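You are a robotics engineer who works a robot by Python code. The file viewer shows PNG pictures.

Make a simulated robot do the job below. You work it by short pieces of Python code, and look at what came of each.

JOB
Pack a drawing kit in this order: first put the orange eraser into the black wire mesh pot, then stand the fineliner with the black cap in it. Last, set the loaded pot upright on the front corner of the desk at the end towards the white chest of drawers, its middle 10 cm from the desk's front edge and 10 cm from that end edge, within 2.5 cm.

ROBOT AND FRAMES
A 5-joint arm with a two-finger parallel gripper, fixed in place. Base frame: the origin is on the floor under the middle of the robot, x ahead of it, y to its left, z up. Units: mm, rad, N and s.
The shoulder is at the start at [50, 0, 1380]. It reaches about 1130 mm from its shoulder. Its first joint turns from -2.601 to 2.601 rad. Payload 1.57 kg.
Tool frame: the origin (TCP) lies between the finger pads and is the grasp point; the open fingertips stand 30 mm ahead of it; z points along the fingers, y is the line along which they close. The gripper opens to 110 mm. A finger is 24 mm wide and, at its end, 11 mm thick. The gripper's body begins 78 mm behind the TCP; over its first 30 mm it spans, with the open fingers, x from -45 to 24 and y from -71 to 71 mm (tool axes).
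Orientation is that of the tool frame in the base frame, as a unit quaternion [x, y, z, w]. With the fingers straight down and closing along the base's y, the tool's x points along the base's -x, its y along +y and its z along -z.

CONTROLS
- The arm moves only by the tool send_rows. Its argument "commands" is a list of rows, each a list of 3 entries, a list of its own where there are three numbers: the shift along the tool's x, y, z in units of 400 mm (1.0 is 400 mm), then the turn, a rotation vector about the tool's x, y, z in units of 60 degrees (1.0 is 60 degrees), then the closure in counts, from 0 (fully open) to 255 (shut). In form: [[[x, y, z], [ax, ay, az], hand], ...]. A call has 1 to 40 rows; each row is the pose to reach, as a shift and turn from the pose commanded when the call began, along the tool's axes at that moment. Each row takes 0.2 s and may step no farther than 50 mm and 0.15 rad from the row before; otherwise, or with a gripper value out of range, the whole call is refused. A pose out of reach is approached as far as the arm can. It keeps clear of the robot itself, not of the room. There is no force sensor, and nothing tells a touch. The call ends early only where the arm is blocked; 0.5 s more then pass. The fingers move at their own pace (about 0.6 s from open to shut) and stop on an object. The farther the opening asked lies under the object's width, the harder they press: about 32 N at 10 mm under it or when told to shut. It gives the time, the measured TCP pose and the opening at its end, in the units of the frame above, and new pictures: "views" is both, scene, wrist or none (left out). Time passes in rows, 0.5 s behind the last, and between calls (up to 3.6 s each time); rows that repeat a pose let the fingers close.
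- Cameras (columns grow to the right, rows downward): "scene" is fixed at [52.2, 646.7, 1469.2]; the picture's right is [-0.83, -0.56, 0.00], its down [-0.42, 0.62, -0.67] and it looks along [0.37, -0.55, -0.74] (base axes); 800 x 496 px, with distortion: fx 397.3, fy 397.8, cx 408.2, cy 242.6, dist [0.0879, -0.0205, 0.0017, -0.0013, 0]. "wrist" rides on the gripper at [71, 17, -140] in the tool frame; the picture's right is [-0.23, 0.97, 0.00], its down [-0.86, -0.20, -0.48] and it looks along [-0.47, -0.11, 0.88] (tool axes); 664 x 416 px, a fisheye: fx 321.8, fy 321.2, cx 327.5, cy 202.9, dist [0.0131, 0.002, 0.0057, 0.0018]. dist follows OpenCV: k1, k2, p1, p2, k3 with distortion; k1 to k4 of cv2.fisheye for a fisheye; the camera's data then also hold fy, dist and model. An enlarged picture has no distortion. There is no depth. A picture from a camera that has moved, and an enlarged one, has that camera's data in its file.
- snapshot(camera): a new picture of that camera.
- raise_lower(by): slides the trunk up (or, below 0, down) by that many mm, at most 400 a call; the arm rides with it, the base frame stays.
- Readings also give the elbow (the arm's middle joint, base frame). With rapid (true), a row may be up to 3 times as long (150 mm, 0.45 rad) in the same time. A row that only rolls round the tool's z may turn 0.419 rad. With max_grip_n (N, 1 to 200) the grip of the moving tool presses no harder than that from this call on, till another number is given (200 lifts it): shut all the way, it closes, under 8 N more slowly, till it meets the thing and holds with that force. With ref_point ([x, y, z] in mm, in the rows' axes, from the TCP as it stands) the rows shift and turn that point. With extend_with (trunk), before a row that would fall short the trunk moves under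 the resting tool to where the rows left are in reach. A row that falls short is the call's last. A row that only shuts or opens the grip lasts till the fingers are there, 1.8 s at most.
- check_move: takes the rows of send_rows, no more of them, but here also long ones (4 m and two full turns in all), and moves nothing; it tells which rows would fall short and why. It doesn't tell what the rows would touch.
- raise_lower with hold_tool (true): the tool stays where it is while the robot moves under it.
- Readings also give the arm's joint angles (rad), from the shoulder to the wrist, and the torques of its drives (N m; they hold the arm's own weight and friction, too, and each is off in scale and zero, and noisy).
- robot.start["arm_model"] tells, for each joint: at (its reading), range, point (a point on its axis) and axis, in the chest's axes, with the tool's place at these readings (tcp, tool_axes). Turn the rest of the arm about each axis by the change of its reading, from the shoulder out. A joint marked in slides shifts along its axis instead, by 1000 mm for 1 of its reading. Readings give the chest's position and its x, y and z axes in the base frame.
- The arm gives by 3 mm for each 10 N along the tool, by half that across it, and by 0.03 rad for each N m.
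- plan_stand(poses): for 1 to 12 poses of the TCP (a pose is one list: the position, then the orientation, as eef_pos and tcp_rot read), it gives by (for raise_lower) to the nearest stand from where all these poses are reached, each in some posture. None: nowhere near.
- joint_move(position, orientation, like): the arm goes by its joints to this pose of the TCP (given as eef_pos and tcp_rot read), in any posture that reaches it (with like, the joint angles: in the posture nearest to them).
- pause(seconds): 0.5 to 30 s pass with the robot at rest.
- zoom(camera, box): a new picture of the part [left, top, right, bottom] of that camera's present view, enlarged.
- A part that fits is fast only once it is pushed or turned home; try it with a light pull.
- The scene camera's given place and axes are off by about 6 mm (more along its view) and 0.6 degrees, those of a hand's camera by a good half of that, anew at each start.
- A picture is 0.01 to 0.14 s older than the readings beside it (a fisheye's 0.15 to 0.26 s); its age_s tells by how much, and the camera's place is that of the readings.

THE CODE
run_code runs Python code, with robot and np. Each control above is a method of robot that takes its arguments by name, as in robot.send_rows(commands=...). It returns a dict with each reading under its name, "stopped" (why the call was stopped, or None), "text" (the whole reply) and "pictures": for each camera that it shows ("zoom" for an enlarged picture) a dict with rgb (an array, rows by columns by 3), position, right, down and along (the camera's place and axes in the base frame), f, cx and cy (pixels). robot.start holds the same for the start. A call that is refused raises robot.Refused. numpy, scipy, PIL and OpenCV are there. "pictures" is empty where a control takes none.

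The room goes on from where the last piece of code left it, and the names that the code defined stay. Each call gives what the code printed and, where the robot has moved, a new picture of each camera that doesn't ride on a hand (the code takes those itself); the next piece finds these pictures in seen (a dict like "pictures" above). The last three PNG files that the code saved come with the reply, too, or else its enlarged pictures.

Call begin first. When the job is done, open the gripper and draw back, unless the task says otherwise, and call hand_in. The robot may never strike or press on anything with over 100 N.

Request:
begin()

```text
The code runs in /workdir/runs/start0.
time_s: 0.0
eef_pos: [582.7, 353.1, 1142.0]
tcp_rot: [0.0, 1.0, 0.001, 0.0]
opening: 109.9
joint angles: [-0.585, 0.0, 0.0, 0.119, 0.0, -1.571, 0.585]
joint torques: [0.01, -0.02, 0.06, -0.39, 0.01, -0.01, -0.01]
elbow: [497.6, 297.6, 1380.5]
trunk travel left (down, up): [-875.0, 95.0]
chest position: [-0.2, -0.8, 1379.2]
chest axes: [[1.0, 0.0, 0.0], [0.0, 1.0, 0.0], [0.0, 0.0, 1.0]]
at 0 s; pictures: scene
```

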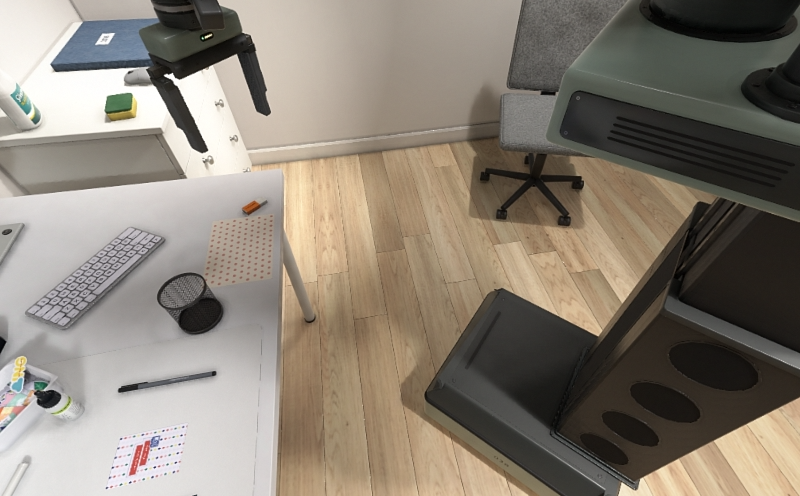

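```python
print({k:(v if k!='pictures' else list(v.keys())) for k,v in robot.start.items()})
from PIL import Image
r=robot.snapshot(camera='wrist')
print(r['text'])
p=r['pictures']['wrist']
print({k:v for k,v in p.items() if k!='rgb'})
Image.fromarray(p['rgb']).resize((1328,832),Image.LANCZOS).save('w.png')
p=robot.start['pictures']['scene']
print({k:v for k,v in p.items() if k!='rgb'})
Image.fromarray(p['rgb']).resize((1600,992),Image.LANCZOS).save('s.png')
```

```text
{'stopped': None, 'text': 'time_s: 0.0\neef_pos: [582.7, 353.1, 1142.0]\ntcp_rot: [0.0, 1.0, 0.001, 0.0]\nopening: 109.9\njoint angles: [-0.585, 0.0, 0.0, 0.119, 0.0, -1.571, 0.585]\njoint torques: [0.01, -0.02, 0.06, -0.39, 0.01, -0.01, -0.01]\nelbow: [497.6, 297.6, 1380.5]\ntrunk travel left (down, up): [-875.0, 95.0]\nchest position: [-0.2, -0.8, 1379.2]\nchest axes: [[1.0, 0.0, 0.0], [0.0, 1.0, 0.0], [0.0, 0.0, 1.0]]', 'time_s': 0.0, 'eef_pos': [582.7, 353.1, 1142.0], 'tcp_rot': [0.0, 1.0, 0.001, 0.0], 'opening': 109.9, 'joint angles': [-0.585, 0.0, 0.0, 0.119, 0.0, -1.571, 0.585], 'joint torques': [0.01, -0.02, 0.06, -0.39, 0.01, -0.01, -0.01], 'elbow': [497.6, 297.6, 1380.5], 'trunk travel left (down, up)': [-875.0, 95.0], 'chest position': [-0.2, -0.8, 1379.2], 'chest axes': [[1.0, 0.0, 0.0], [0.0, 1.0, 0.0], [0.0, 0.0, 1.0]], 'pictures': ['scene', 'wrist'], 'arm_model': {'at': [-0.58538, 0.00017, 0.0, 0.11816, 0.0, -1.5708, 0.58538], 'range': [[-2.56563, 2.56563], [0.0, 0.0], [0.0, 0.0], [0.0, 0.38397], [-2.86234, 2.86234], [-2.00713, 2.00713], [-3.00197, 3.00197]], 'point': [[50.0, -0.1, -109.8], [49.9, -0.1, 0.2], [383.4, 220.9, 0.2], [498.5, 297.3, 0.2], [498.5, 297.3, 0.2], [581.9, 352.5, 0.2], [581.9, 352.5, -64.8]], 'axis': [[0.0, 0.0, -1.0], [0.0, 0.0, 0.0], [0.0, 0.0, 0.0], [0.8335, 0.5525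, 0.0001], [0.8335, 0.5525, 0.0001], [0.5525, -0.8335, 0.0], [0.0, 0.0, -1.0]], 'slides': [False, False, False, True, False, False, False], 'tcp': [581.9, 352.5, -237.8], 'tool_axes': [[-1.0, -0.0001, 0.0], [0.0, 1.0, 0.0], [0.0, 0.0, -1.0]]}}
taken
{'position': array([ 511.2,  370.3, 1283.7]), 'right': array([ 2.294e-01,  9.734e-01, -2.000e-04]), 'down': array([ 0.8544, -0.2013,  0.4791]), 'along': array([ 0.4662, -0.1101, -0.8778]), 'f': 321.8, 'cx': 327.5, 'cy': 202.9, 'fy': 321.2, 'dist': array([0.0131, 0.002 , 0.0057, 0.0018]), 'model': 'fisheye', 'age_s': 0.225}
{'position': array([  52.2,  646.7, 1469.2]), 'right': array([-0.8284, -0.5601,  0.    ]), 'down': array([-0.417 ,  0.6169, -0.6675]), 'along': array([ 0.3739, -0.553 , -0.7446]), 'f': 397.3, 'cx': 408.2, 'cy': 242.6, 'fy': 397.8, 'dist': array([ 0.0879, -0.0205,  0.0017, -0.0013,  0.    ]), 'model': 'radial', 'age_s': 0.032}
at 0 s; pictures: w.png, s.png
```

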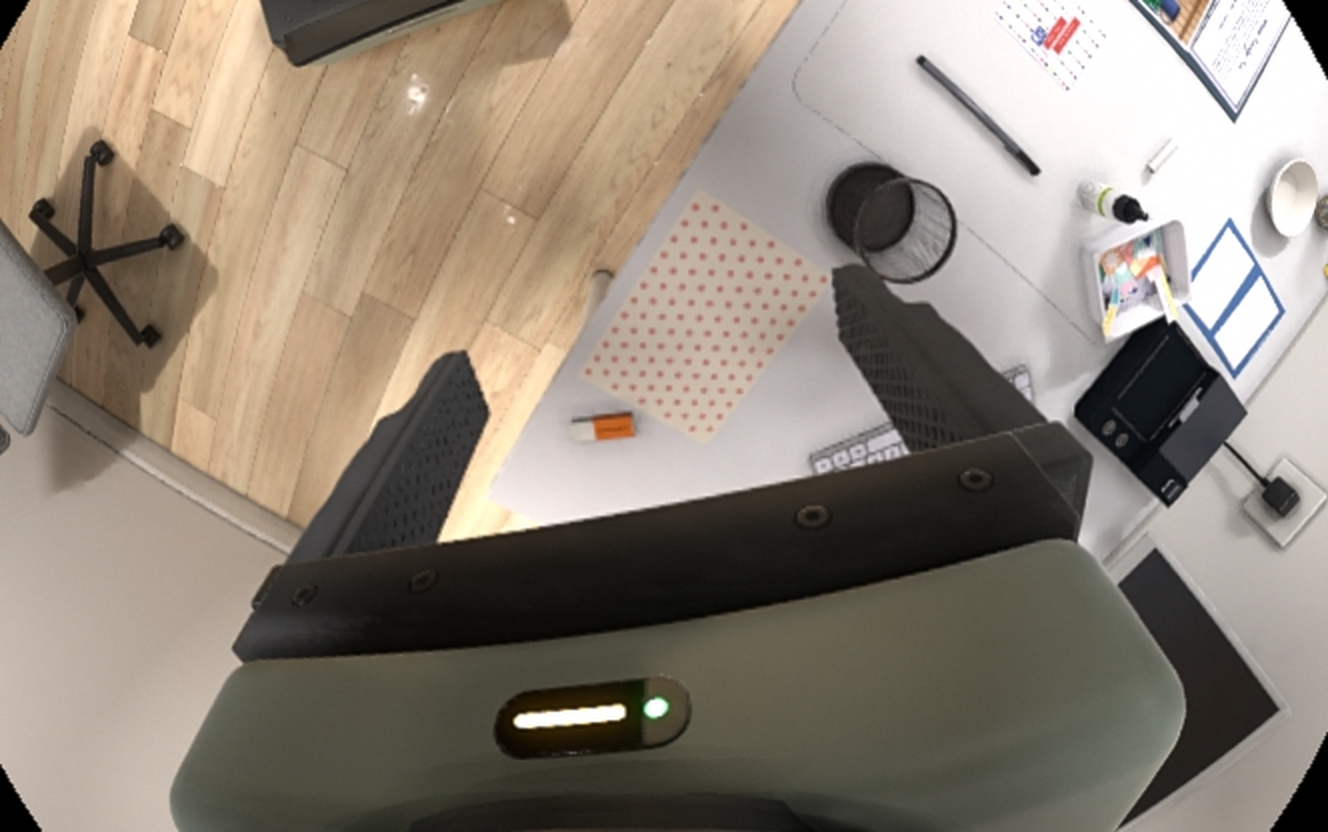

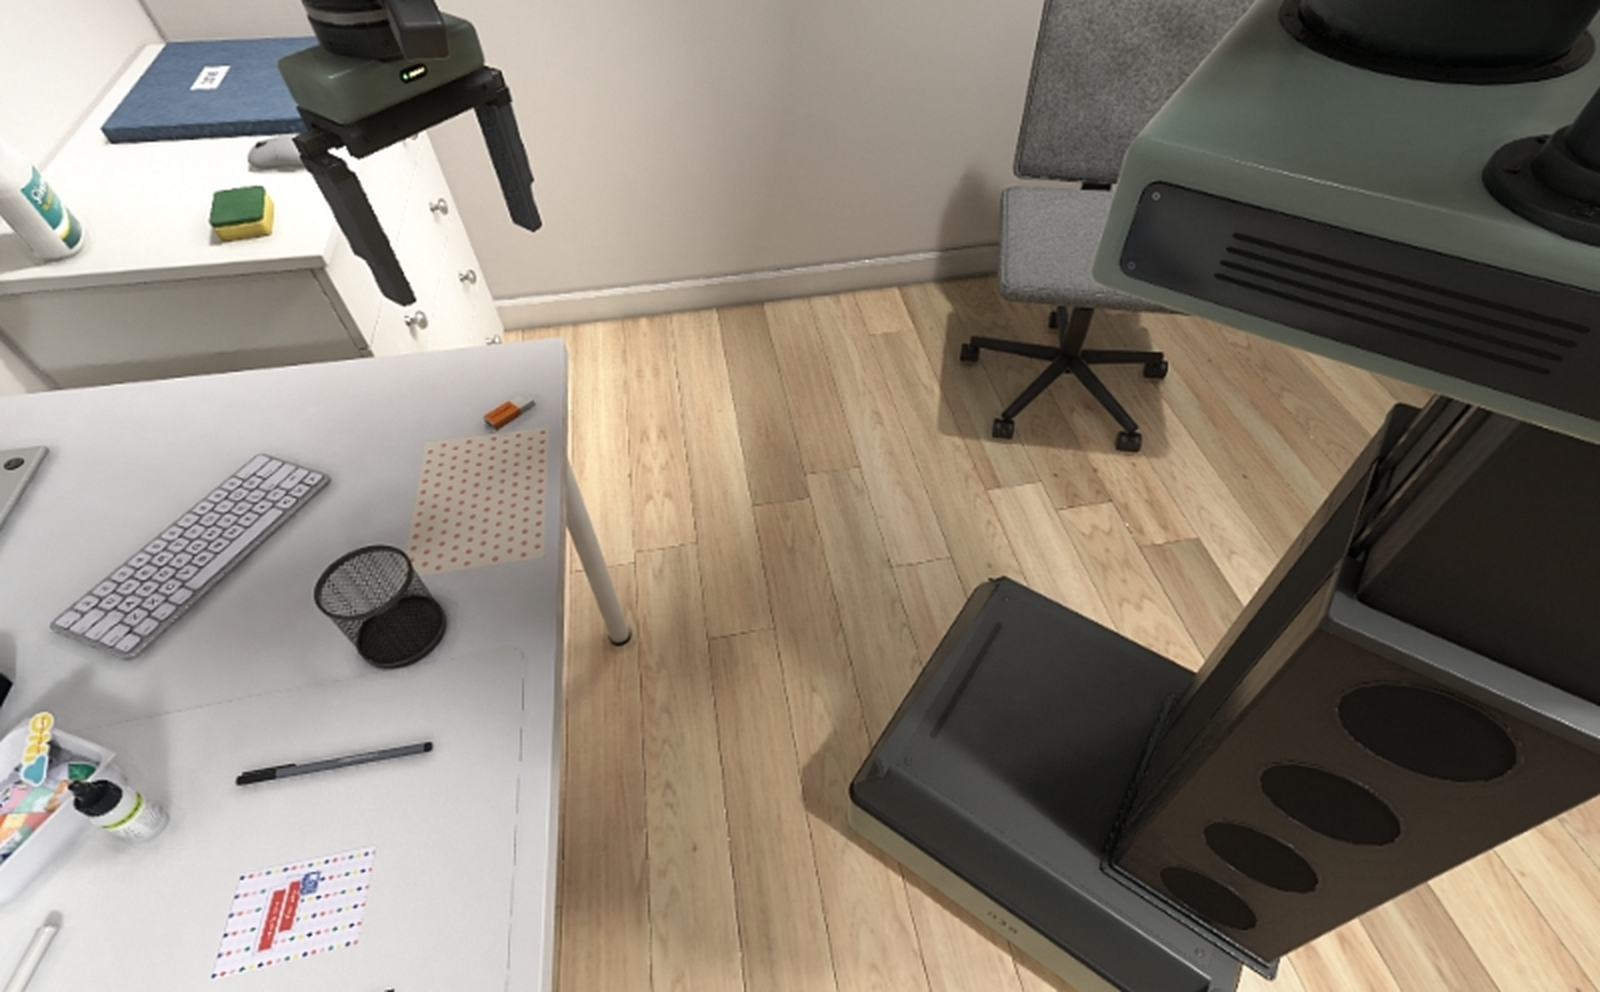

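```python
import cv2
from scipy.spatial.transform import Rotation as Rot
def Kof(p):
    return np.array([[p['f'],0,p['cx']],[0,p.get('fy',p['f']),p['cy']],[0,0,1.]])
def Rof(p):
    return np.array([p['right'],p['down'],p['along']]).T
def ray(p,u,v):
    K=Kof(p); pt=np.array([[[u,v]]],float)
    m=p.get('model')
    if m=='fisheye':
        x=(u-K[0,2])/K[0,0]; y=(v-K[1,2])/K[1,1]; td=np.hypot(x,y); k=p['dist']; t=td
        for _ in range(30):
            t=td/(1+k[0]*t**2+k[1]*t**4+k[2]*t**6+k[3]*t**8)
        d=np.array([np.sin(t)*x/max(td,1e-9),np.sin(t)*y/max(td,1e-9),np.cos(t)])
    elif p.get('dist') is not None and np.any(p['dist']):
        n=cv2.undistortPoints(pt,K,np.array(p['dist'],float))[0,0]; d=np.array([n[0],n[1],1])
    else:
        d=np.array([(u-K[0,2])/K[0,0],(v-K[1,2])/K[1,1],1])
    d=Rof(p)@d
    return np.array(p['position'],float),d/np.linalg.norm(d)
def proj(p,X):
    X=np.atleast_2d(np.array(X,float)); c=(X-p['position'])@Rof(p); K=Kof(p)
    if p.get('model')=='fisheye':
        r=np.hypot(c[:,0],c[:,1]); t=np.arctan2(r,c[:,2]); k=p['dist']
        td=t*(1+k[0]*t**2+k[1]*t**4+k[2]*t**6+k[3]*t**8)
        return np.stack([K[0,0]*td*c[:,0]/r+K[0,2],K[1,1]*td*c[:,1]/r+K[1,2]],1)
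    d=p.get('dist'); d=np.zeros(5) if d is None else np.array(d,float)
    return cv2.projectPoints(c.reshape(-1,1,3),np.zeros(3),np.zeros(3),K,d)[0].reshape(-1,2)
def onz(p,u,v,z):
    o,d=ray(p,u,v); return o+d*(z-o[2])/d[2]
def tri(*obs):
    A=np.zeros((3,3));b=np.zeros(3);rs=[ray(*o) for o in obs]
    for o,d in rs:
        M=np.eye(3)-np.outer(d,d);A+=M;b+=M@o
    X=np.linalg.solve(A,b)
    return X,[float(np.linalg.norm(np.cross(X-o,d))) for o,d in rs]
np.set_printoptions(precision=2,suppress=True)
S0=robot.start['pictures']['scene']; W0=r['pictures']['wrist']
pairs={'corner':((564,338),(490,499)),'paperA':((548,430),(580,374)),'paperB':((427,438),(706,443)),'paperC':((543,560),(700,190)),
'pen_end':((432,746),(920,60)),'pen_cap':((237,779),(1037,172)),'eraser':((510,412),(603,426)),'potrim':((364,581),(905,230)),'potbot':((401,630),(872,207))}
for k,(a,b) in pairs.items():
    print(k,*tri((S0,a[0]/2-.25,a[1]/2-.25),(W0,b[0]/2-.25,b[1]/2-.25)))
z1=robot.zoom(camera='scene',box=[180,150,313,233])
z2=robot.zoom(camera='scene',box=[100,260,300,410])
z3=robot.zoom(camera='scene',box=[0,370,300,496])
print({k:v for k,v in z1['pictures']['zoom'].items() if k!='rgb'}, z1['pictures']['zoom']['rgb'].shape)
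```

```text
corner [833.36 118.82 789.28] [8.825329780954554, 8.825329780954588]
paperA [731.67 244.81 774.78] [5.239081861899023, 5.239081861899119]
paperB [814.58 342.65 796.59] [2.586263532011011, 2.5862635320109137]
paperC [600.45 381.26 758.12] [5.22952355038049, 5.229523550380481]
pen_end [523.52 581.31 761.6 ] [5.380289513467573, 5.380289513467592]
pen_cap [633.2  685.8  763.95] [1.8483335535713818, 1.8483335535711602]
eraser [781.17 254.34 787.14] [4.114635659775777, 4.114635659775878]
potrim [640.54 519.45 854.08] [1.285898677558444, 1.2858986775585233]
potbot [639.99 520.16 771.05] [2.916164724548271, 2.9161647245482145]
{'position': array([  52.2,  646.7, 1469.2]), 'right': array([-0.83, -0.56,  0.  ]), 'down': array([-0.42,  0.62, -0.67]), 'along': array([ 0.37, -0.55, -0.74]), 'f': 2413.2, 'cx': 1360.5, 'cy': 556.9, 'age_s': 0.032} (499, 800, 3)
at 0 s; pictures: 003_zoom.png, 004_zoom.png, 005_zoom.png
```

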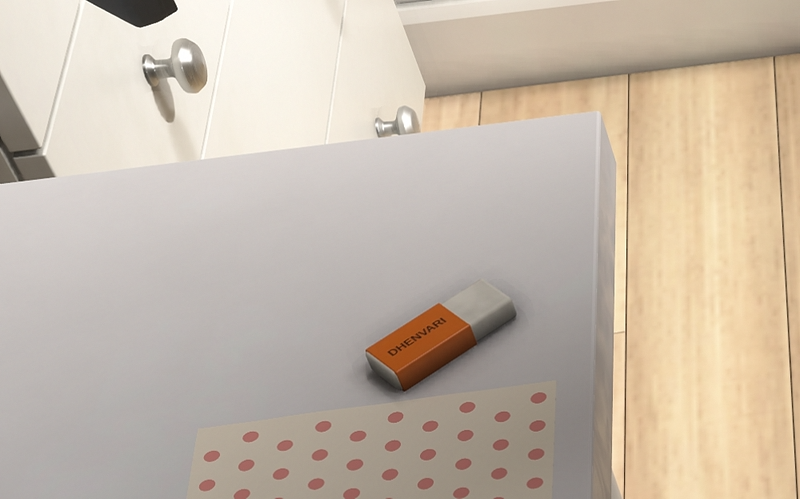

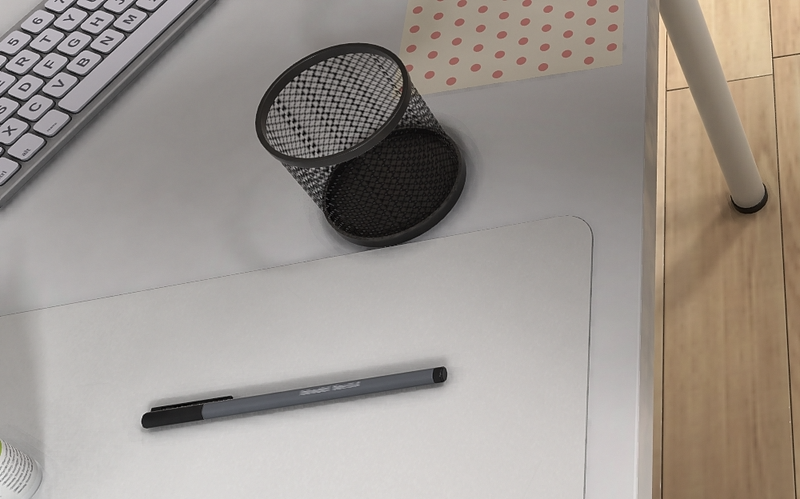

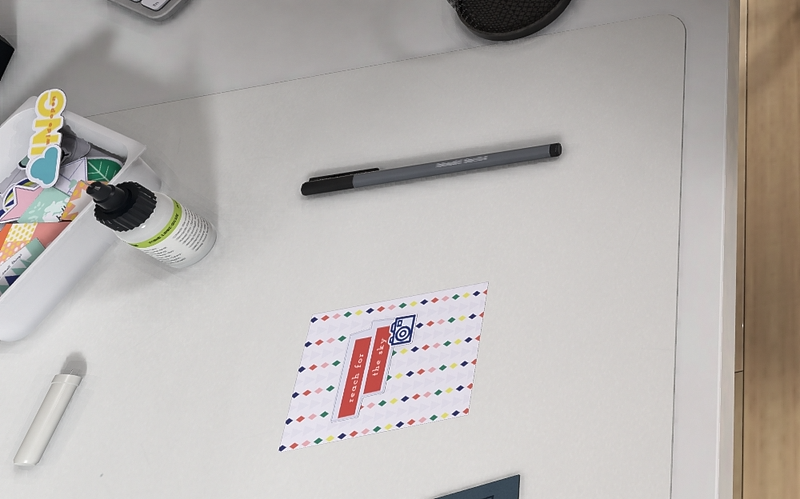

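```python
ST={'last':robot.start,'hand':0}
def upd(r):
    if 'eef_pos' in r: ST['last']=r
    return r
def pose():
    r=ST['last']; return np.array(r['eef_pos'],float),Rot.from_quat(r['tcp_rot'])
def mkrows(targets,hand=None,step=30,astep=0.1):
    p0,R0=pose(); rows=[]; pp,Rp=p0,R0
    h=ST['hand'] if hand is None else hand
    for (p,R) in targets:
        p=pp if p is None else np.array(p,float); R=Rp if R is None else R
        dv=(Rp.inv()*R).as_rotvec()
        n=max(1,int(np.ceil(max(np.linalg.norm(p-pp)/step,np.linalg.norm(dv)/astep))))
        for i in range(1,n+1):
            q=pp+(p-pp)*i/n; Q=Rp*Rot.from_rotvec(dv*i/n)
            rows.append([(R0.inv().apply(q-p0)/400).tolist(),((R0.inv()*Q).as_rotvec()/(np.pi/3)).tolist(),int(h)])
        pp,Rp=p,R
    return rows
def short(r):
    print('t',r.get('time_s'),'pos',r.get('eef_pos'),'rot',r.get('tcp_rot'),'open',r.get('opening'),'j',r.get('joint angles'),'tq',r.get('joint torques'),'chestz',r.get('chest position',[0,0,0])[2],'stopped',r.get('stopped'))
def down(yaw_deg):
    # fingers straight down; yaw 0 = closing along base y, camera on the -x side
    return Rot.from_euler('z',yaw_deg,degrees=True)*Rot.from_quat([0,1,0,0])
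p,R=pose()
for t in [(p+[0,0,-30],R),(p+[0,0,-100],R),(p+[50,-50,0],R),(p,down(40))]:
    print(robot.check_move(commands=mkrows([t]))['text']);print('--')
```

```text
would fall short: row 1 (row 1: the arm can't take that pose from this posture; short by 30.0 mm and 0.0 rad; no clear posture reaches the last pose from here; with extend_with the robot looks for a place from which the rows are in reach)
--
would fall short: row 1, 2, 3, 4 (row 1: the arm can't take that pose from this posture; short by 25.0 mm and 0.0 rad; the last pose is in reach with the trunk moved by -100.0 mm; with extend_with the robot looks for a place from which the rows are in reach)
--
every row is in reach
--
every row is in reach
--
at 0 s; pictures: scene
```

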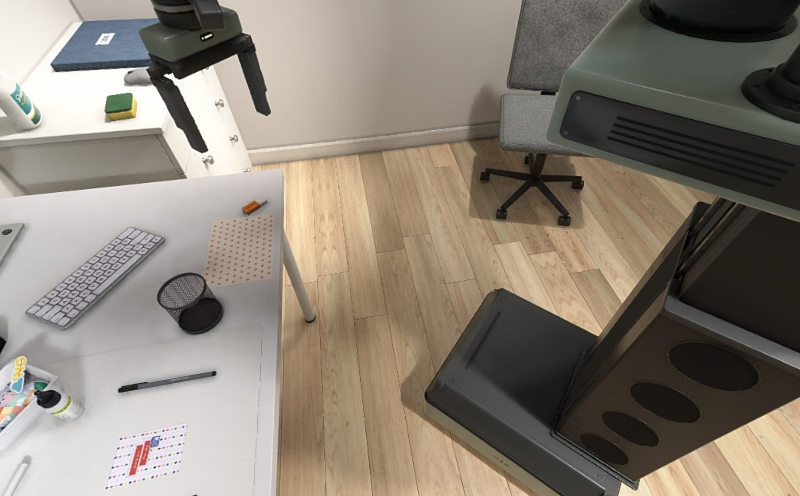

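```python
VIEWS={}
def go(targets,hand=None,step=30,astep=0.1,hold=0,**kw):
    if isinstance(targets,tuple): targets=[targets]
    rows=mkrows(targets,hand,step,astep); rows+= [rows[-1]]*hold
    assert len(rows)<=40,len(rows)
    c=robot.check_move(commands=rows)['text']
    if 'every row' not in c and not kw.get('extend_with'):
        print('CHECK:',c); raise RuntimeError('not in reach')
    if hand is not None: ST['hand']=hand
    r=upd(robot.send_rows(commands=rows,**kw)); short(r); return r
def lift(by,**kw):
    r=upd(robot.raise_lower(by=float(by),**kw)); short(r); return r
def goxy(x,y,R=None,**kw):
    return go(([x,y,pose()[0][2]],R),**kw)
def toz(z): return lift(z-pose()[0][2])
def snap(name,cam='wrist',save=True,wait=0.5):
    if wait: upd(robot.pause(seconds=wait))
    p=robot.snapshot(camera=cam)['pictures'][cam]; p['pose']=pose(); VIEWS[name]=p
    if save:
        h,w=p['rgb'].shape[:2]; Image.fromarray(p['rgb']).resize((2*w,2*h),Image.LANCZOS).save(name+'.png')
    return p
def zoom(name,cam,box,save=True):
    p=robot.zoom(camera=cam,box=[int(b) for b in box])['pictures']['zoom']; p['pose']=pose(); VIEWS[name]=p
    if save: Image.fromarray(p['rgb']).save(name+'.png')
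    return p
W0['pose']=pose(); VIEWS['w0']=W0
goxy(800,240,down(0))
snap('w1')
lift(-150)
snap('w2')
```

```text
t 1.7 pos [719.2, 279.9, 1140.9] rot [0.0, 1.0, 0.001, -0.001] open 109.9 j [-0.396, 0.0, 0.0, 0.206, 0.002, -1.573, 0.396] tq [-0.33, -0.03, 0.04, 0.21, -0.08, 0.07, 0.05] chestz 1379.2 stopped None
t 4.2 pos [719.1, 281.1, 989.5] rot [0.0, 1.0, 0.001, 0.0] open 109.9 j [-0.398, 0.0, 0.0, 0.206, 0.0, -1.571, 0.396] tq [0.02, -0.04, 0.03, 0.1, 0.0, -0.03, 0.0] chestz 1228.5 stopped None
at 5 s; pictures: scene, w1.png, w2.png
```

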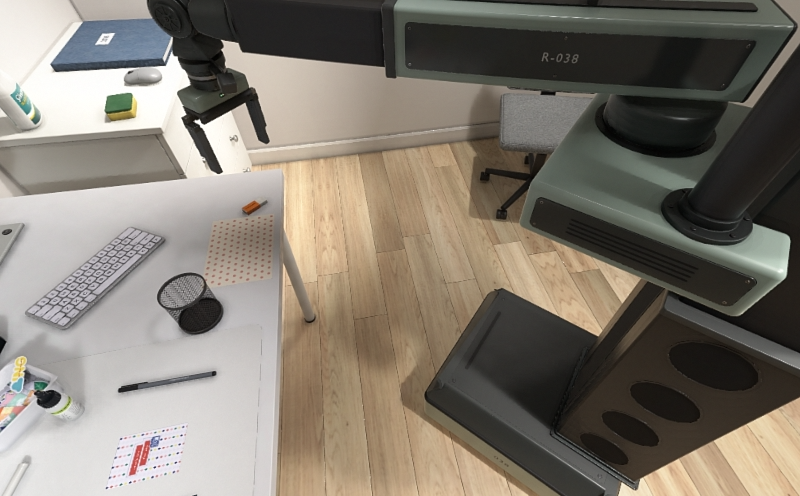

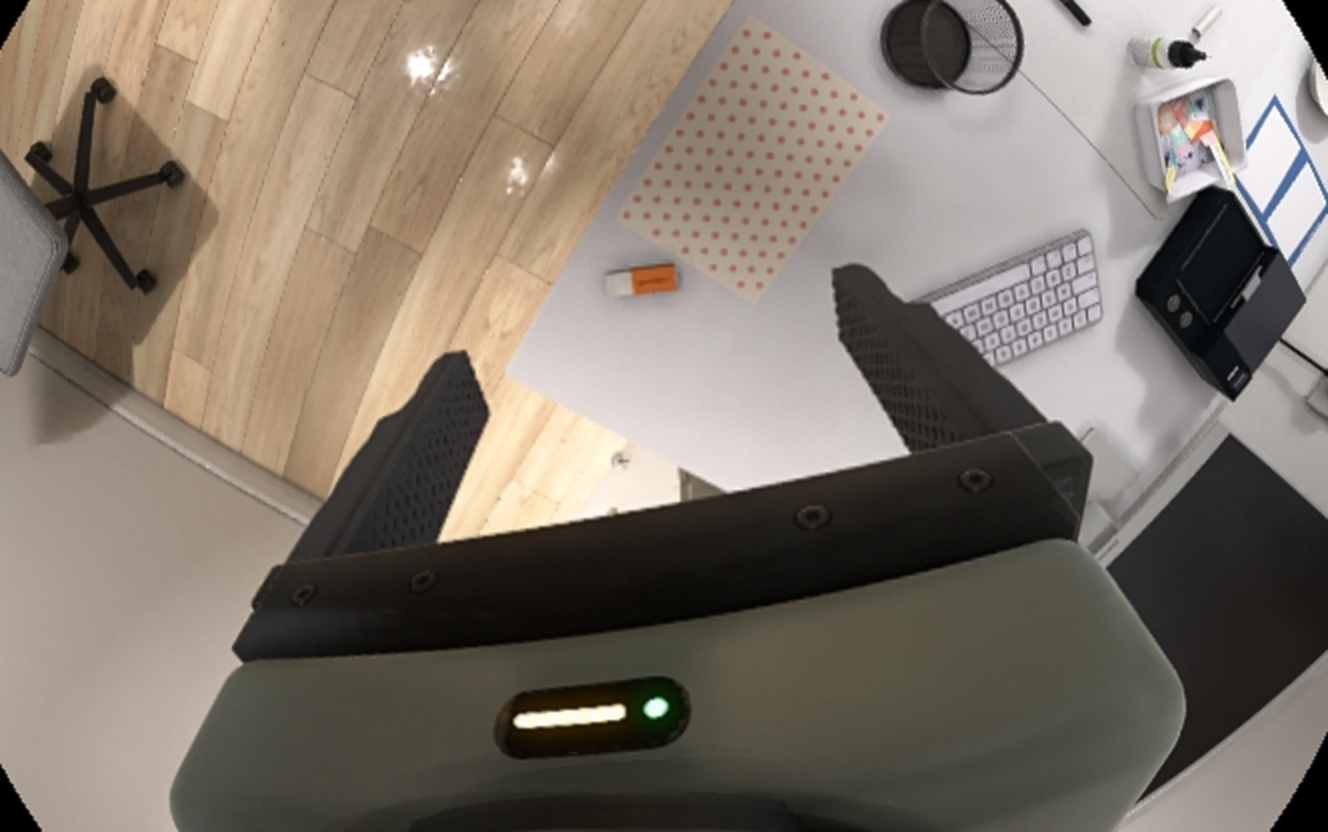

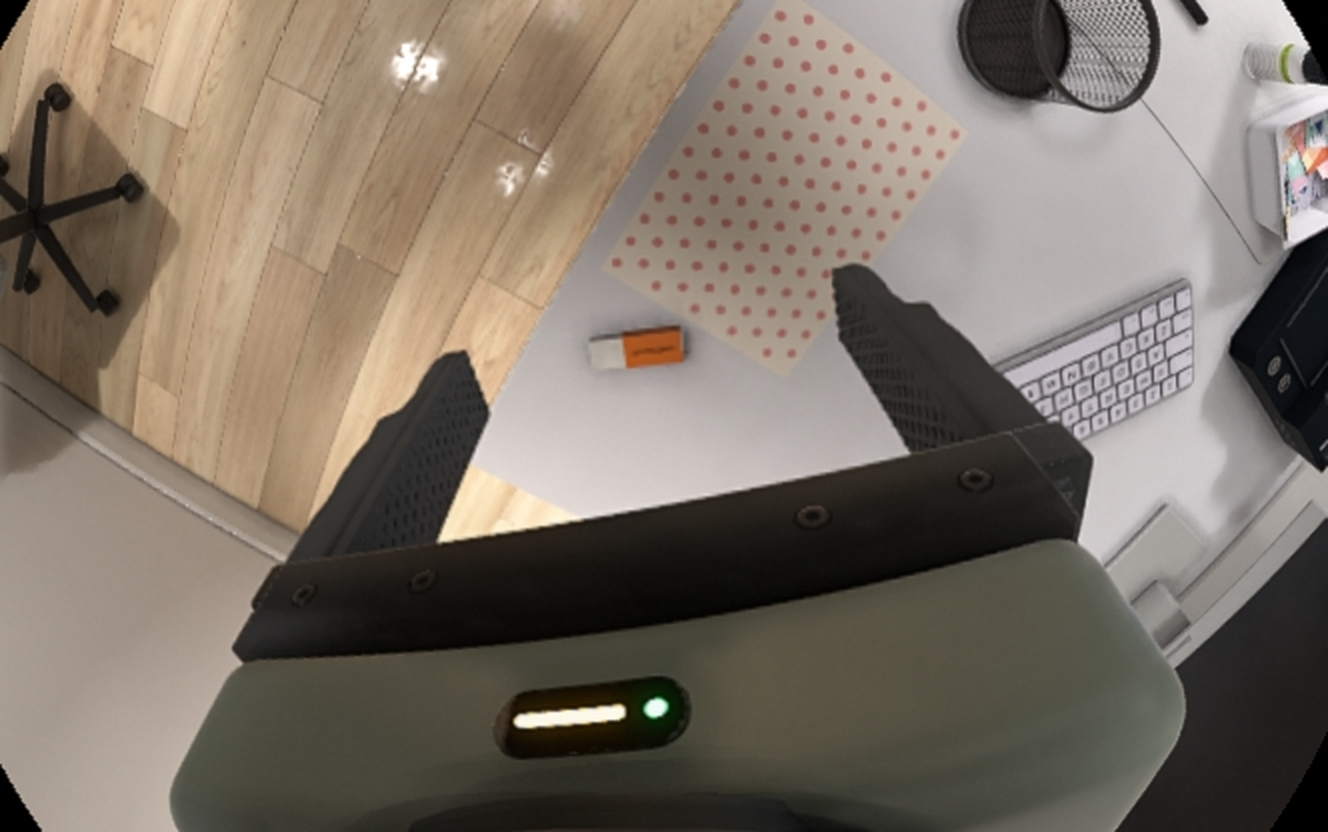

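```python
r=goxy(780,250,down(0),step=15)
print(r['text'])
```

```text
t 6.1 pos [782.7, 250.6, 991.2] rot [0.0, 1.0, 0.001, -0.001] open 109.9 j [-0.328, 0.0, 0.0, 0.253, 0.002, -1.573, 0.328] tq [-0.28, -0.04, 0.05, -0.21, -0.08, 0.05, 0.04] chestz 1228.5 stopped None
time_s: 6.1
eef_pos: [782.7, 250.6, 991.2]
tcp_rot: [0.0, 1.0, 0.001, -0.001]
opening: 109.9
joint angles: [-0.328, 0.0, 0.0, 0.253, 0.002, -1.573, 0.328]
joint torques: [-0.28, -0.04, 0.05, -0.21, -0.08, 0.05, 0.04]
elbow: [689.6, 216.3, 1229.6]
joints allow a turn about the tool's z of: [2.618, -3.316]
trunk travel left (down, up): [-725.0, 245.0]
chest position: [0.4, -0.5, 1228.5]
chest axes: [[1.0, 0.0, -0.0001], [0.0, 1.0, -0.0001], [0.0001, 0.0001, 1.0]]
at 6 s; pictures: scene
```

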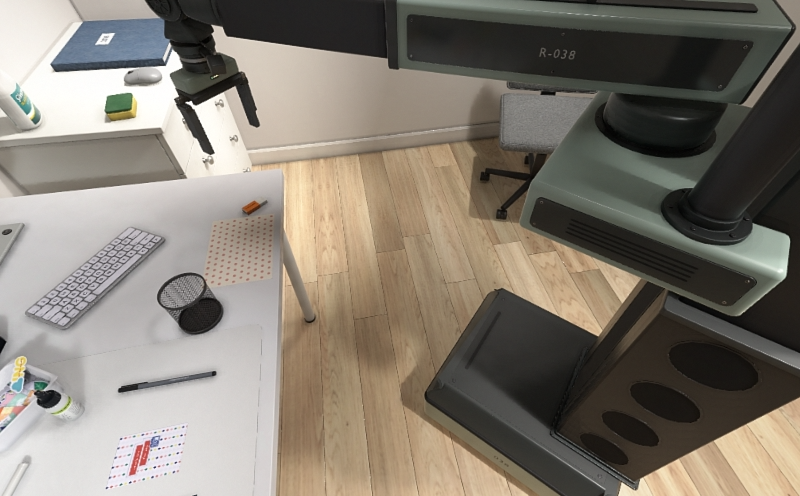

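```python
def go(targets,hand=None,step=15,astep=0.1,hold=0,**kw):
    if isinstance(targets,tuple): targets=[targets]
    rows=mkrows(targets,hand,step,astep); rows+= [rows[-1]]*hold
    assert len(rows)<=40,len(rows)
    c=robot.check_move(commands=rows)['text']
    if 'every row' not in c and not kw.get('extend_with'):
        print('CHECK:',c); raise RuntimeError('not in reach')
    if hand is not None: ST['hand']=hand
    r=upd(robot.send_rows(commands=rows,**kw)); short(r)
    tp=[t[0] for t in targets if t[0] is not None]
    if r['stopped'] or (tp and np.linalg.norm(np.array(r['eef_pos'])-tp[-1])>6): print('!!',r['text'])
    return r
snap('w3',save=False)
goxy(780,250,down(-45)); snap('w4')
goxy(780,250,down(-90)); snap('w5')
goxy(720,350,down(-90)); snap('w6')
```

```text
t 8.6 pos [777.7, 249.2, 992.2] rot [0.384, 0.923, -0.002, -0.001] open 109.9 j [-0.33, 0.0, 0.0, 0.25, -0.002, -1.573, 1.119] tq [0.17, -0.01, 0.01, -0.17, 0.01, -0.01, 0.02] chestz 1228.7 stopped None
t 11.1 pos [778.8, 249.4, 990.8] rot [0.708, 0.706, 0.001, 0.0] open 109.9 j [-0.33, 0.0, 0.0, 0.251, 0.0, -1.569, 1.902] tq [0.37, 0.0, 0.04, 0.05, 0.1, -0.07, 0.01] chestz 1228.7 stopped None
t 13.6 pos [721.6, 349.2, 990.7] rot [0.707, 0.707, 0.001, 0.0] open 109.9 j [-0.482, 0.0, 0.0, 0.237, -0.002, -1.569, 2.053] tq [0.39, -0.03, 0.02, 0.27, 0.1, 0.0, -0.06] chestz 1228.7 stopped None
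at 14 s; pictures: scene, w4.png, w5.png, w6.png
```

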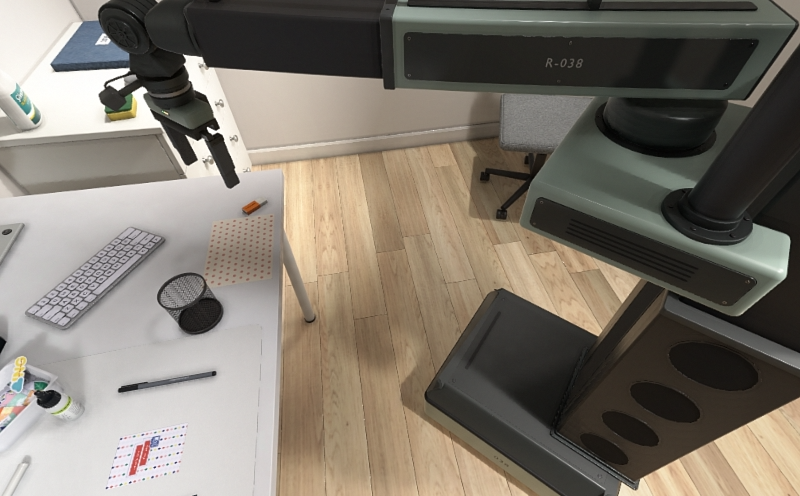

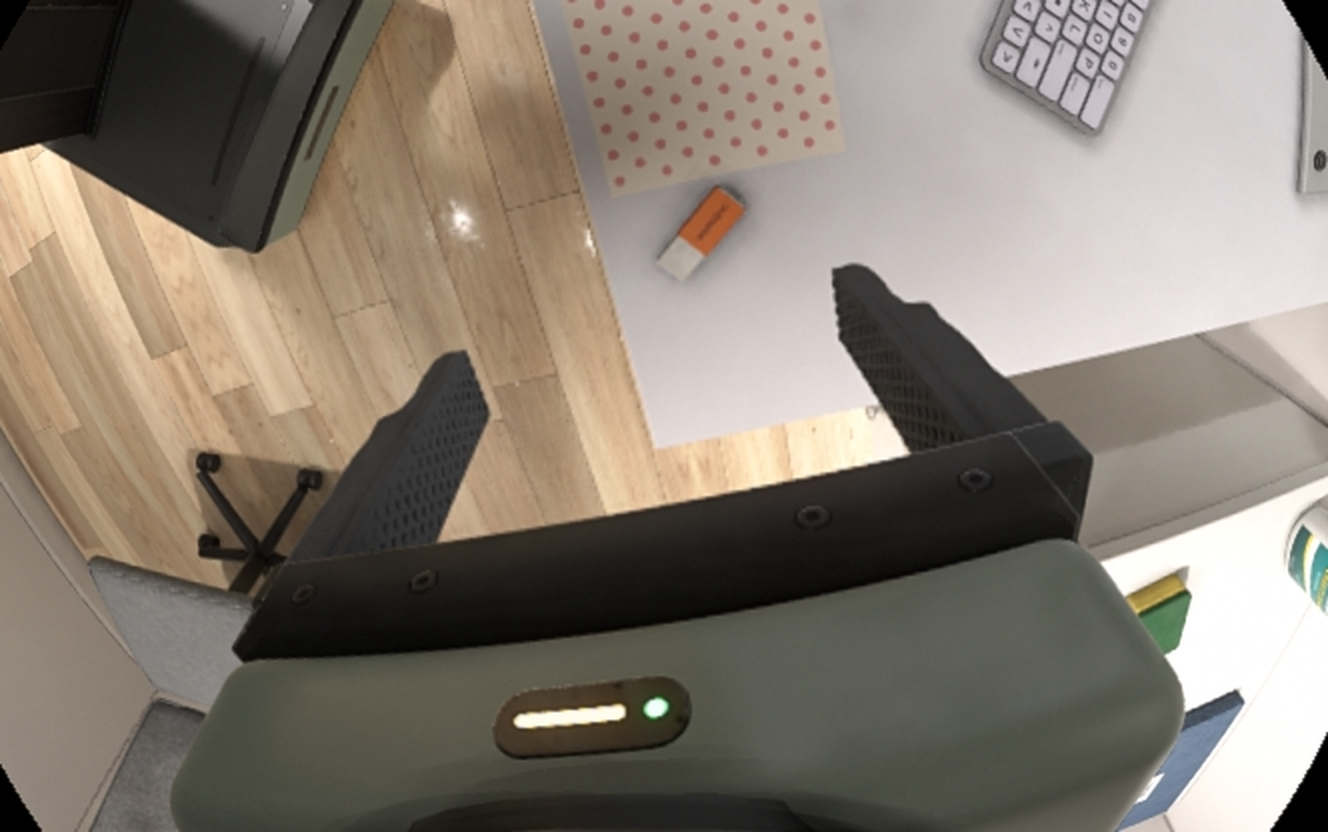

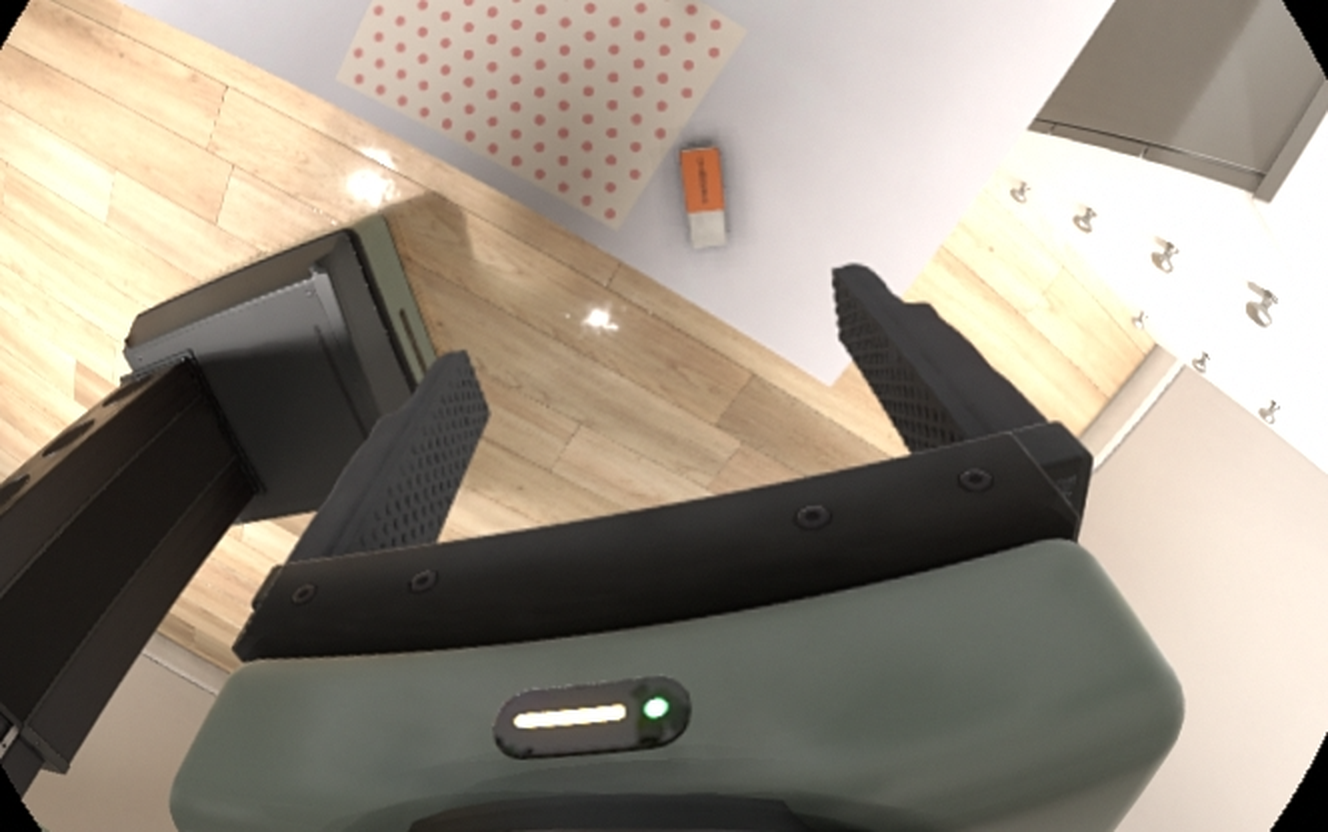

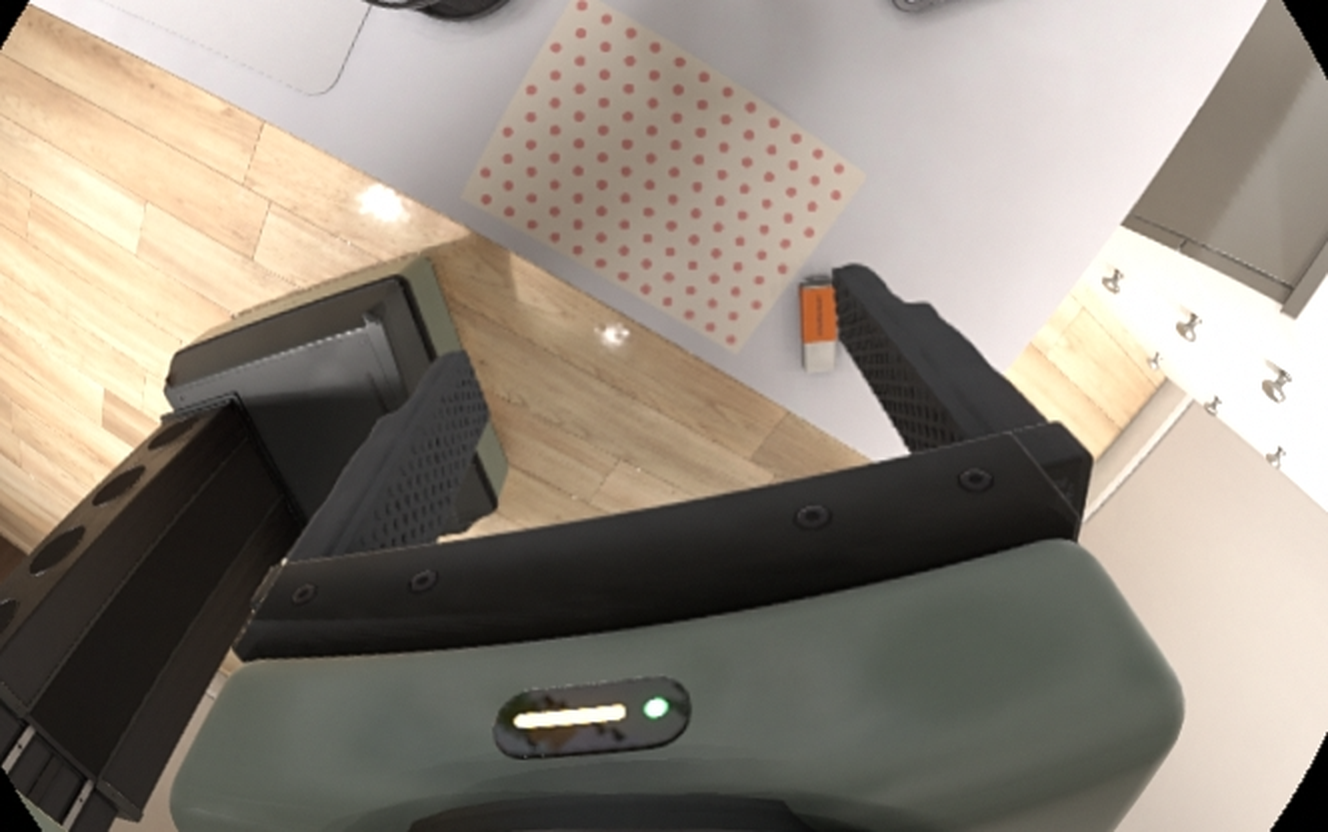

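```python
from scipy.optimize import least_squares
from scipy.spatial import cKDTree
from scipy import ndimage as ndi
def dots(p):
    im=p['rgb'].astype(float); red=(im[...,0]-im[...,1])/(im.sum(2)/3+1)
    m=(red>0.16)&(im[...,2]>im[...,1]*0.85)
    lab,n=ndi.label(m); out=[]
    for i,s in enumerate(ndi.find_objects(lab)):
        a=(lab[s]==i+1).sum()
        if 4<=a<=60 and max(s[0].stop-s[0].start,s[1].stop-s[1].start)<=9:
            mm=ndi.binary_dilation(lab==i+1); w=np.clip(red-0.09,0,None)*mm
            cy,cx=ndi.center_of_mass(w); X=onz(p,cx,cy,755)
            if 570<X[0]<860 and 220<X[1]<510 and cy>3: out.append((cx,cy))
    return np.array(out)
names=['w0','w1','w2','w3','w4','w5','w6']
D={n:dots(VIEWS[n]) for n in names}
print({n:len(D[n]) for n in names})
# corner dot A (nearest to eraser/front), manual in 2x px
A={'w0':(586,374),'w1':(626,216),'w2':(616,263),'w4':(619,182),'w5':(610,213),'w6':(731,340)}
print(tri(*[(VIEWS[n],a[0]/2-.25,a[1]/2-.25) for n,a in A.items()]))
C={'w0':(490,499),'w1':(507,374),'w4':(655,448),'w5':(830,386)}
print(tri(*[(VIEWS[n],a[0]/2-.25,a[1]/2-.25) for n,a in C.items()]))
for n in names:
    p=VIEWS[n]; t,R=p['pose']; print(n,R.inv().apply(p['position']-t),R.inv().apply(p['along']))
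```

```text
{'w0': 125, 'w1': 128, 'w2': 125, 'w3': 106, 'w4': 67, 'w5': 98, 'w6': 127}
(array([750.94, 248.36, 737.31]), [2.7310021440075825, 0.9460776199050052, 1.5190268374840517, 0.6565476722474467, 1.7766434281349168, 2.003846809617324])
(array([868.6 , 101.91, 741.53]), [1.2597725886244509, 0.949924317215515, 0.9894847087853018, 1.1004858421134682])
w0 [  71.5    17.48 -141.67] [-0.47 -0.11  0.88]
w1 [  72.6    17.98 -141.16] [-0.47 -0.11  0.88]
w2 [  70.     16.38 -141.77] [-0.47 -0.11  0.88]
w3 [  72.3    16.08 -140.47] [-0.46 -0.11  0.88]
w4 [  72.06   16.84 -140.07] [-0.46 -0.11  0.88]
w5 [  71.9    16.8  -141.57] [-0.47 -0.11  0.88]
w6 [  73.5    17.1  -140.97] [-0.47 -0.11  0.88]
at 14 s; pictures: none, as the robot has not moved
```

```python
def adj(p,mount,dv=np.zeros(6)):
    q=dict(p); Rc=Rof(p); U,_,Vt=np.linalg.svd(Rc); Rc=U@Vt
    q['position']=np.array(p['position'])+Rc@mount[:3]+dv[:3]
    Rn=Rot.from_rotvec(dv[3:]).as_matrix()@Rc@Rot.from_rotvec(mount[3:]).as_matrix()
    q['right'],q['down'],q['along']=Rn.T
    return q
def onz_many(p,uv,z): return np.array([onz(p,u,v,z) for u,v in uv])
ref=onz_many(VIEWS['w6'],D['w6'],739)
Aref=onz(VIEWS['w6'],731/2-.25,340/2-.25,739)
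M={}
for n in names:
    X=onz_many(VIEWS[n],D[n],739)
    off=(Aref-onz(VIEWS[n],A[n][0]/2-.25,A[n][1]/2-.25,739)) if n in A else np.zeros(3)
    for _ in range(3):
        d,i=cKDTree(ref).query(X+off); ok=d<5; off=off+(ref[i[ok]]-(X+off)[ok]).mean(0)
    M[n]=(D[n][ok],i[ok]); print(n,ok.sum(),off)
def unpack(x): return x[:6],x[6],x[7:7+6*len(names)].reshape(-1,6),x[7+6*len(names):].reshape(-1,2)
def res(x):
    m,z,dv,P=unpack(x); out=[m[:3]/2.5,m[3:]/0.005,(dv[:,:3]/0.8).ravel(),(dv[:,3:]/0.0015).ravel()]
    P3=np.c_[P,np.full(len(P),z)]
    for k,n in enumerate(names):
        uv,i=M[n]; out.append(((proj(adj(VIEWS[n],m,dv[k]),P3[i])-uv)/0.3).ravel())
    return np.concatenate(out)
x0=np.r_[np.zeros(6),739,np.zeros(6*len(names)),ref[:,:2].ravel()]
s=least_squares(res,x0,loss='soft_l1',x_scale='jac',max_nfev=30)
m,z,dv,P=unpack(s.x); print(m[:3],np.degrees(m[3:]),z,np.std(s.fun)); print(dv[:,:3],np.degrees(dv[:,3:]))
cov=np.linalg.inv(s.jac.T@s.jac); print(np.sqrt(np.diag(cov))[:7])
MOUNT=m.copy(); ZD=z; DOTS=P.copy(); DV={n:dv[k] for k,n in enumerate(names)}
```

```text
w0 122 [0.47 2.18 0.  ]
w1 122 [1.59 2.3  0.  ]
w2 120 [-0.37  3.57  0.  ]
w3 100 [-0.2   3.76  0.  ]
w4 63 [-0.08  1.5   0.  ]
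w5 86 [0.02 1.27 0.  ]
w6 127 [0. 0. 0.]
[ 1.74 -1.62 -0.76] [-0.28 -0.06  0.04] 735.0960152962043 0.7381347037863614
[[-0.24 -0.18 -1.18]
 [ 0.34 -0.2   0.47]
 [-0.38  0.42 -0.42]
 [ 0.05  0.25  0.54]
 [-0.06 -0.48  0.03]
 [ 0.15  0.17 -0.14]
 [ 0.12 -0.    0.32]] [[ 0.    0.06  0.1 ]
 [-0.01 -0.06 -0.02]
 [ 0.03  0.01 -0.03]
 [-0.   -0.02  0.03]
 [-0.05  0.01 -0.  ]
 [ 0.   -0.03 -0.02]
 [ 0.01  0.01 -0.04]]
[0.93 1.68 2.47 0.   0.   0.   3.39]
at 14 s; pictures: none, as the robot has not moved
```

```python
LW=237.8
def wc():
    p,R=pose(); return p-R.apply([0,0,LW])
def gow(wxy,R,step=15,astep=0.07,**kw):
    # move wrist centre level to wxy while turning to R
    w0=wc(); p0,R0=pose(); w1=np.array([wxy[0],wxy[1],w0[2]]) if wxy is not None else w0
    dv=(R0.inv()*R).as_rotvec()
    n=max(1,int(np.ceil(max(np.linalg.norm(w1-w0)/step,np.linalg.norm(dv)/astep))))
    T=[]
    for i in range(1,n+1):
        Q=R0*Rot.from_rotvec(dv*i/n); T.append((w0+(w1-w0)*i/n+Q.apply([0,0,LW]),Q))
    return go(T,step=45,astep=0.14,**kw)
def tilt(R,axis,deg): return Rot.from_rotvec(np.array(axis,float)/np.linalg.norm(axis)*np.radians(deg))*R
# fingers swing towards +x
gow((560,330),tilt(down(-90),[0,1,0],-30)); snap('w7')
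gow((700,130),tilt(down(-90),[1,0,0],35)); snap('w8')
gow((560,300),tilt(down(0),[0,1,0],-40)); snap('w9')
```

```text
t 16.8 pos [679.2, 331.5, 1022.2] rot [0.682, 0.683, 0.183, 0.185] open 109.9 j [-0.578, 0.0, 0.0, 0.089, -0.311, -1.138, 2.217] tq [0.32, -0.01, 0.05, -0.09, -0.27, 0.36, -0.06] chestz 1228.3 stopped None
t 21.0 pos [698.3, 266.1, 1034.2] rot [0.674, 0.675, 0.212, -0.211] open 109.9 j [-0.199, 0.0, 0.0, 0.143, 0.599, -1.457, 1.733] tq [0.08, -0.03, 0.07, -0.24, 0.83, 0.07, -0.05] chestz 1230.2 stopped None
t 27.6 pos [714.9, 300.7, 1046.9] rot [0.001, 0.939, 0.001, 0.343] open 109.9 j [-0.531, 0.0, 0.0, 0.073, -0.4, -0.983, 0.656] tq [-0.38, -0.01, 0.04, 0.16, -0.52, 0.62, 0.05] chestz 1229.6 stopped None
at 28 s; pictures: scene, w7.png, w8.png, w9.png
```

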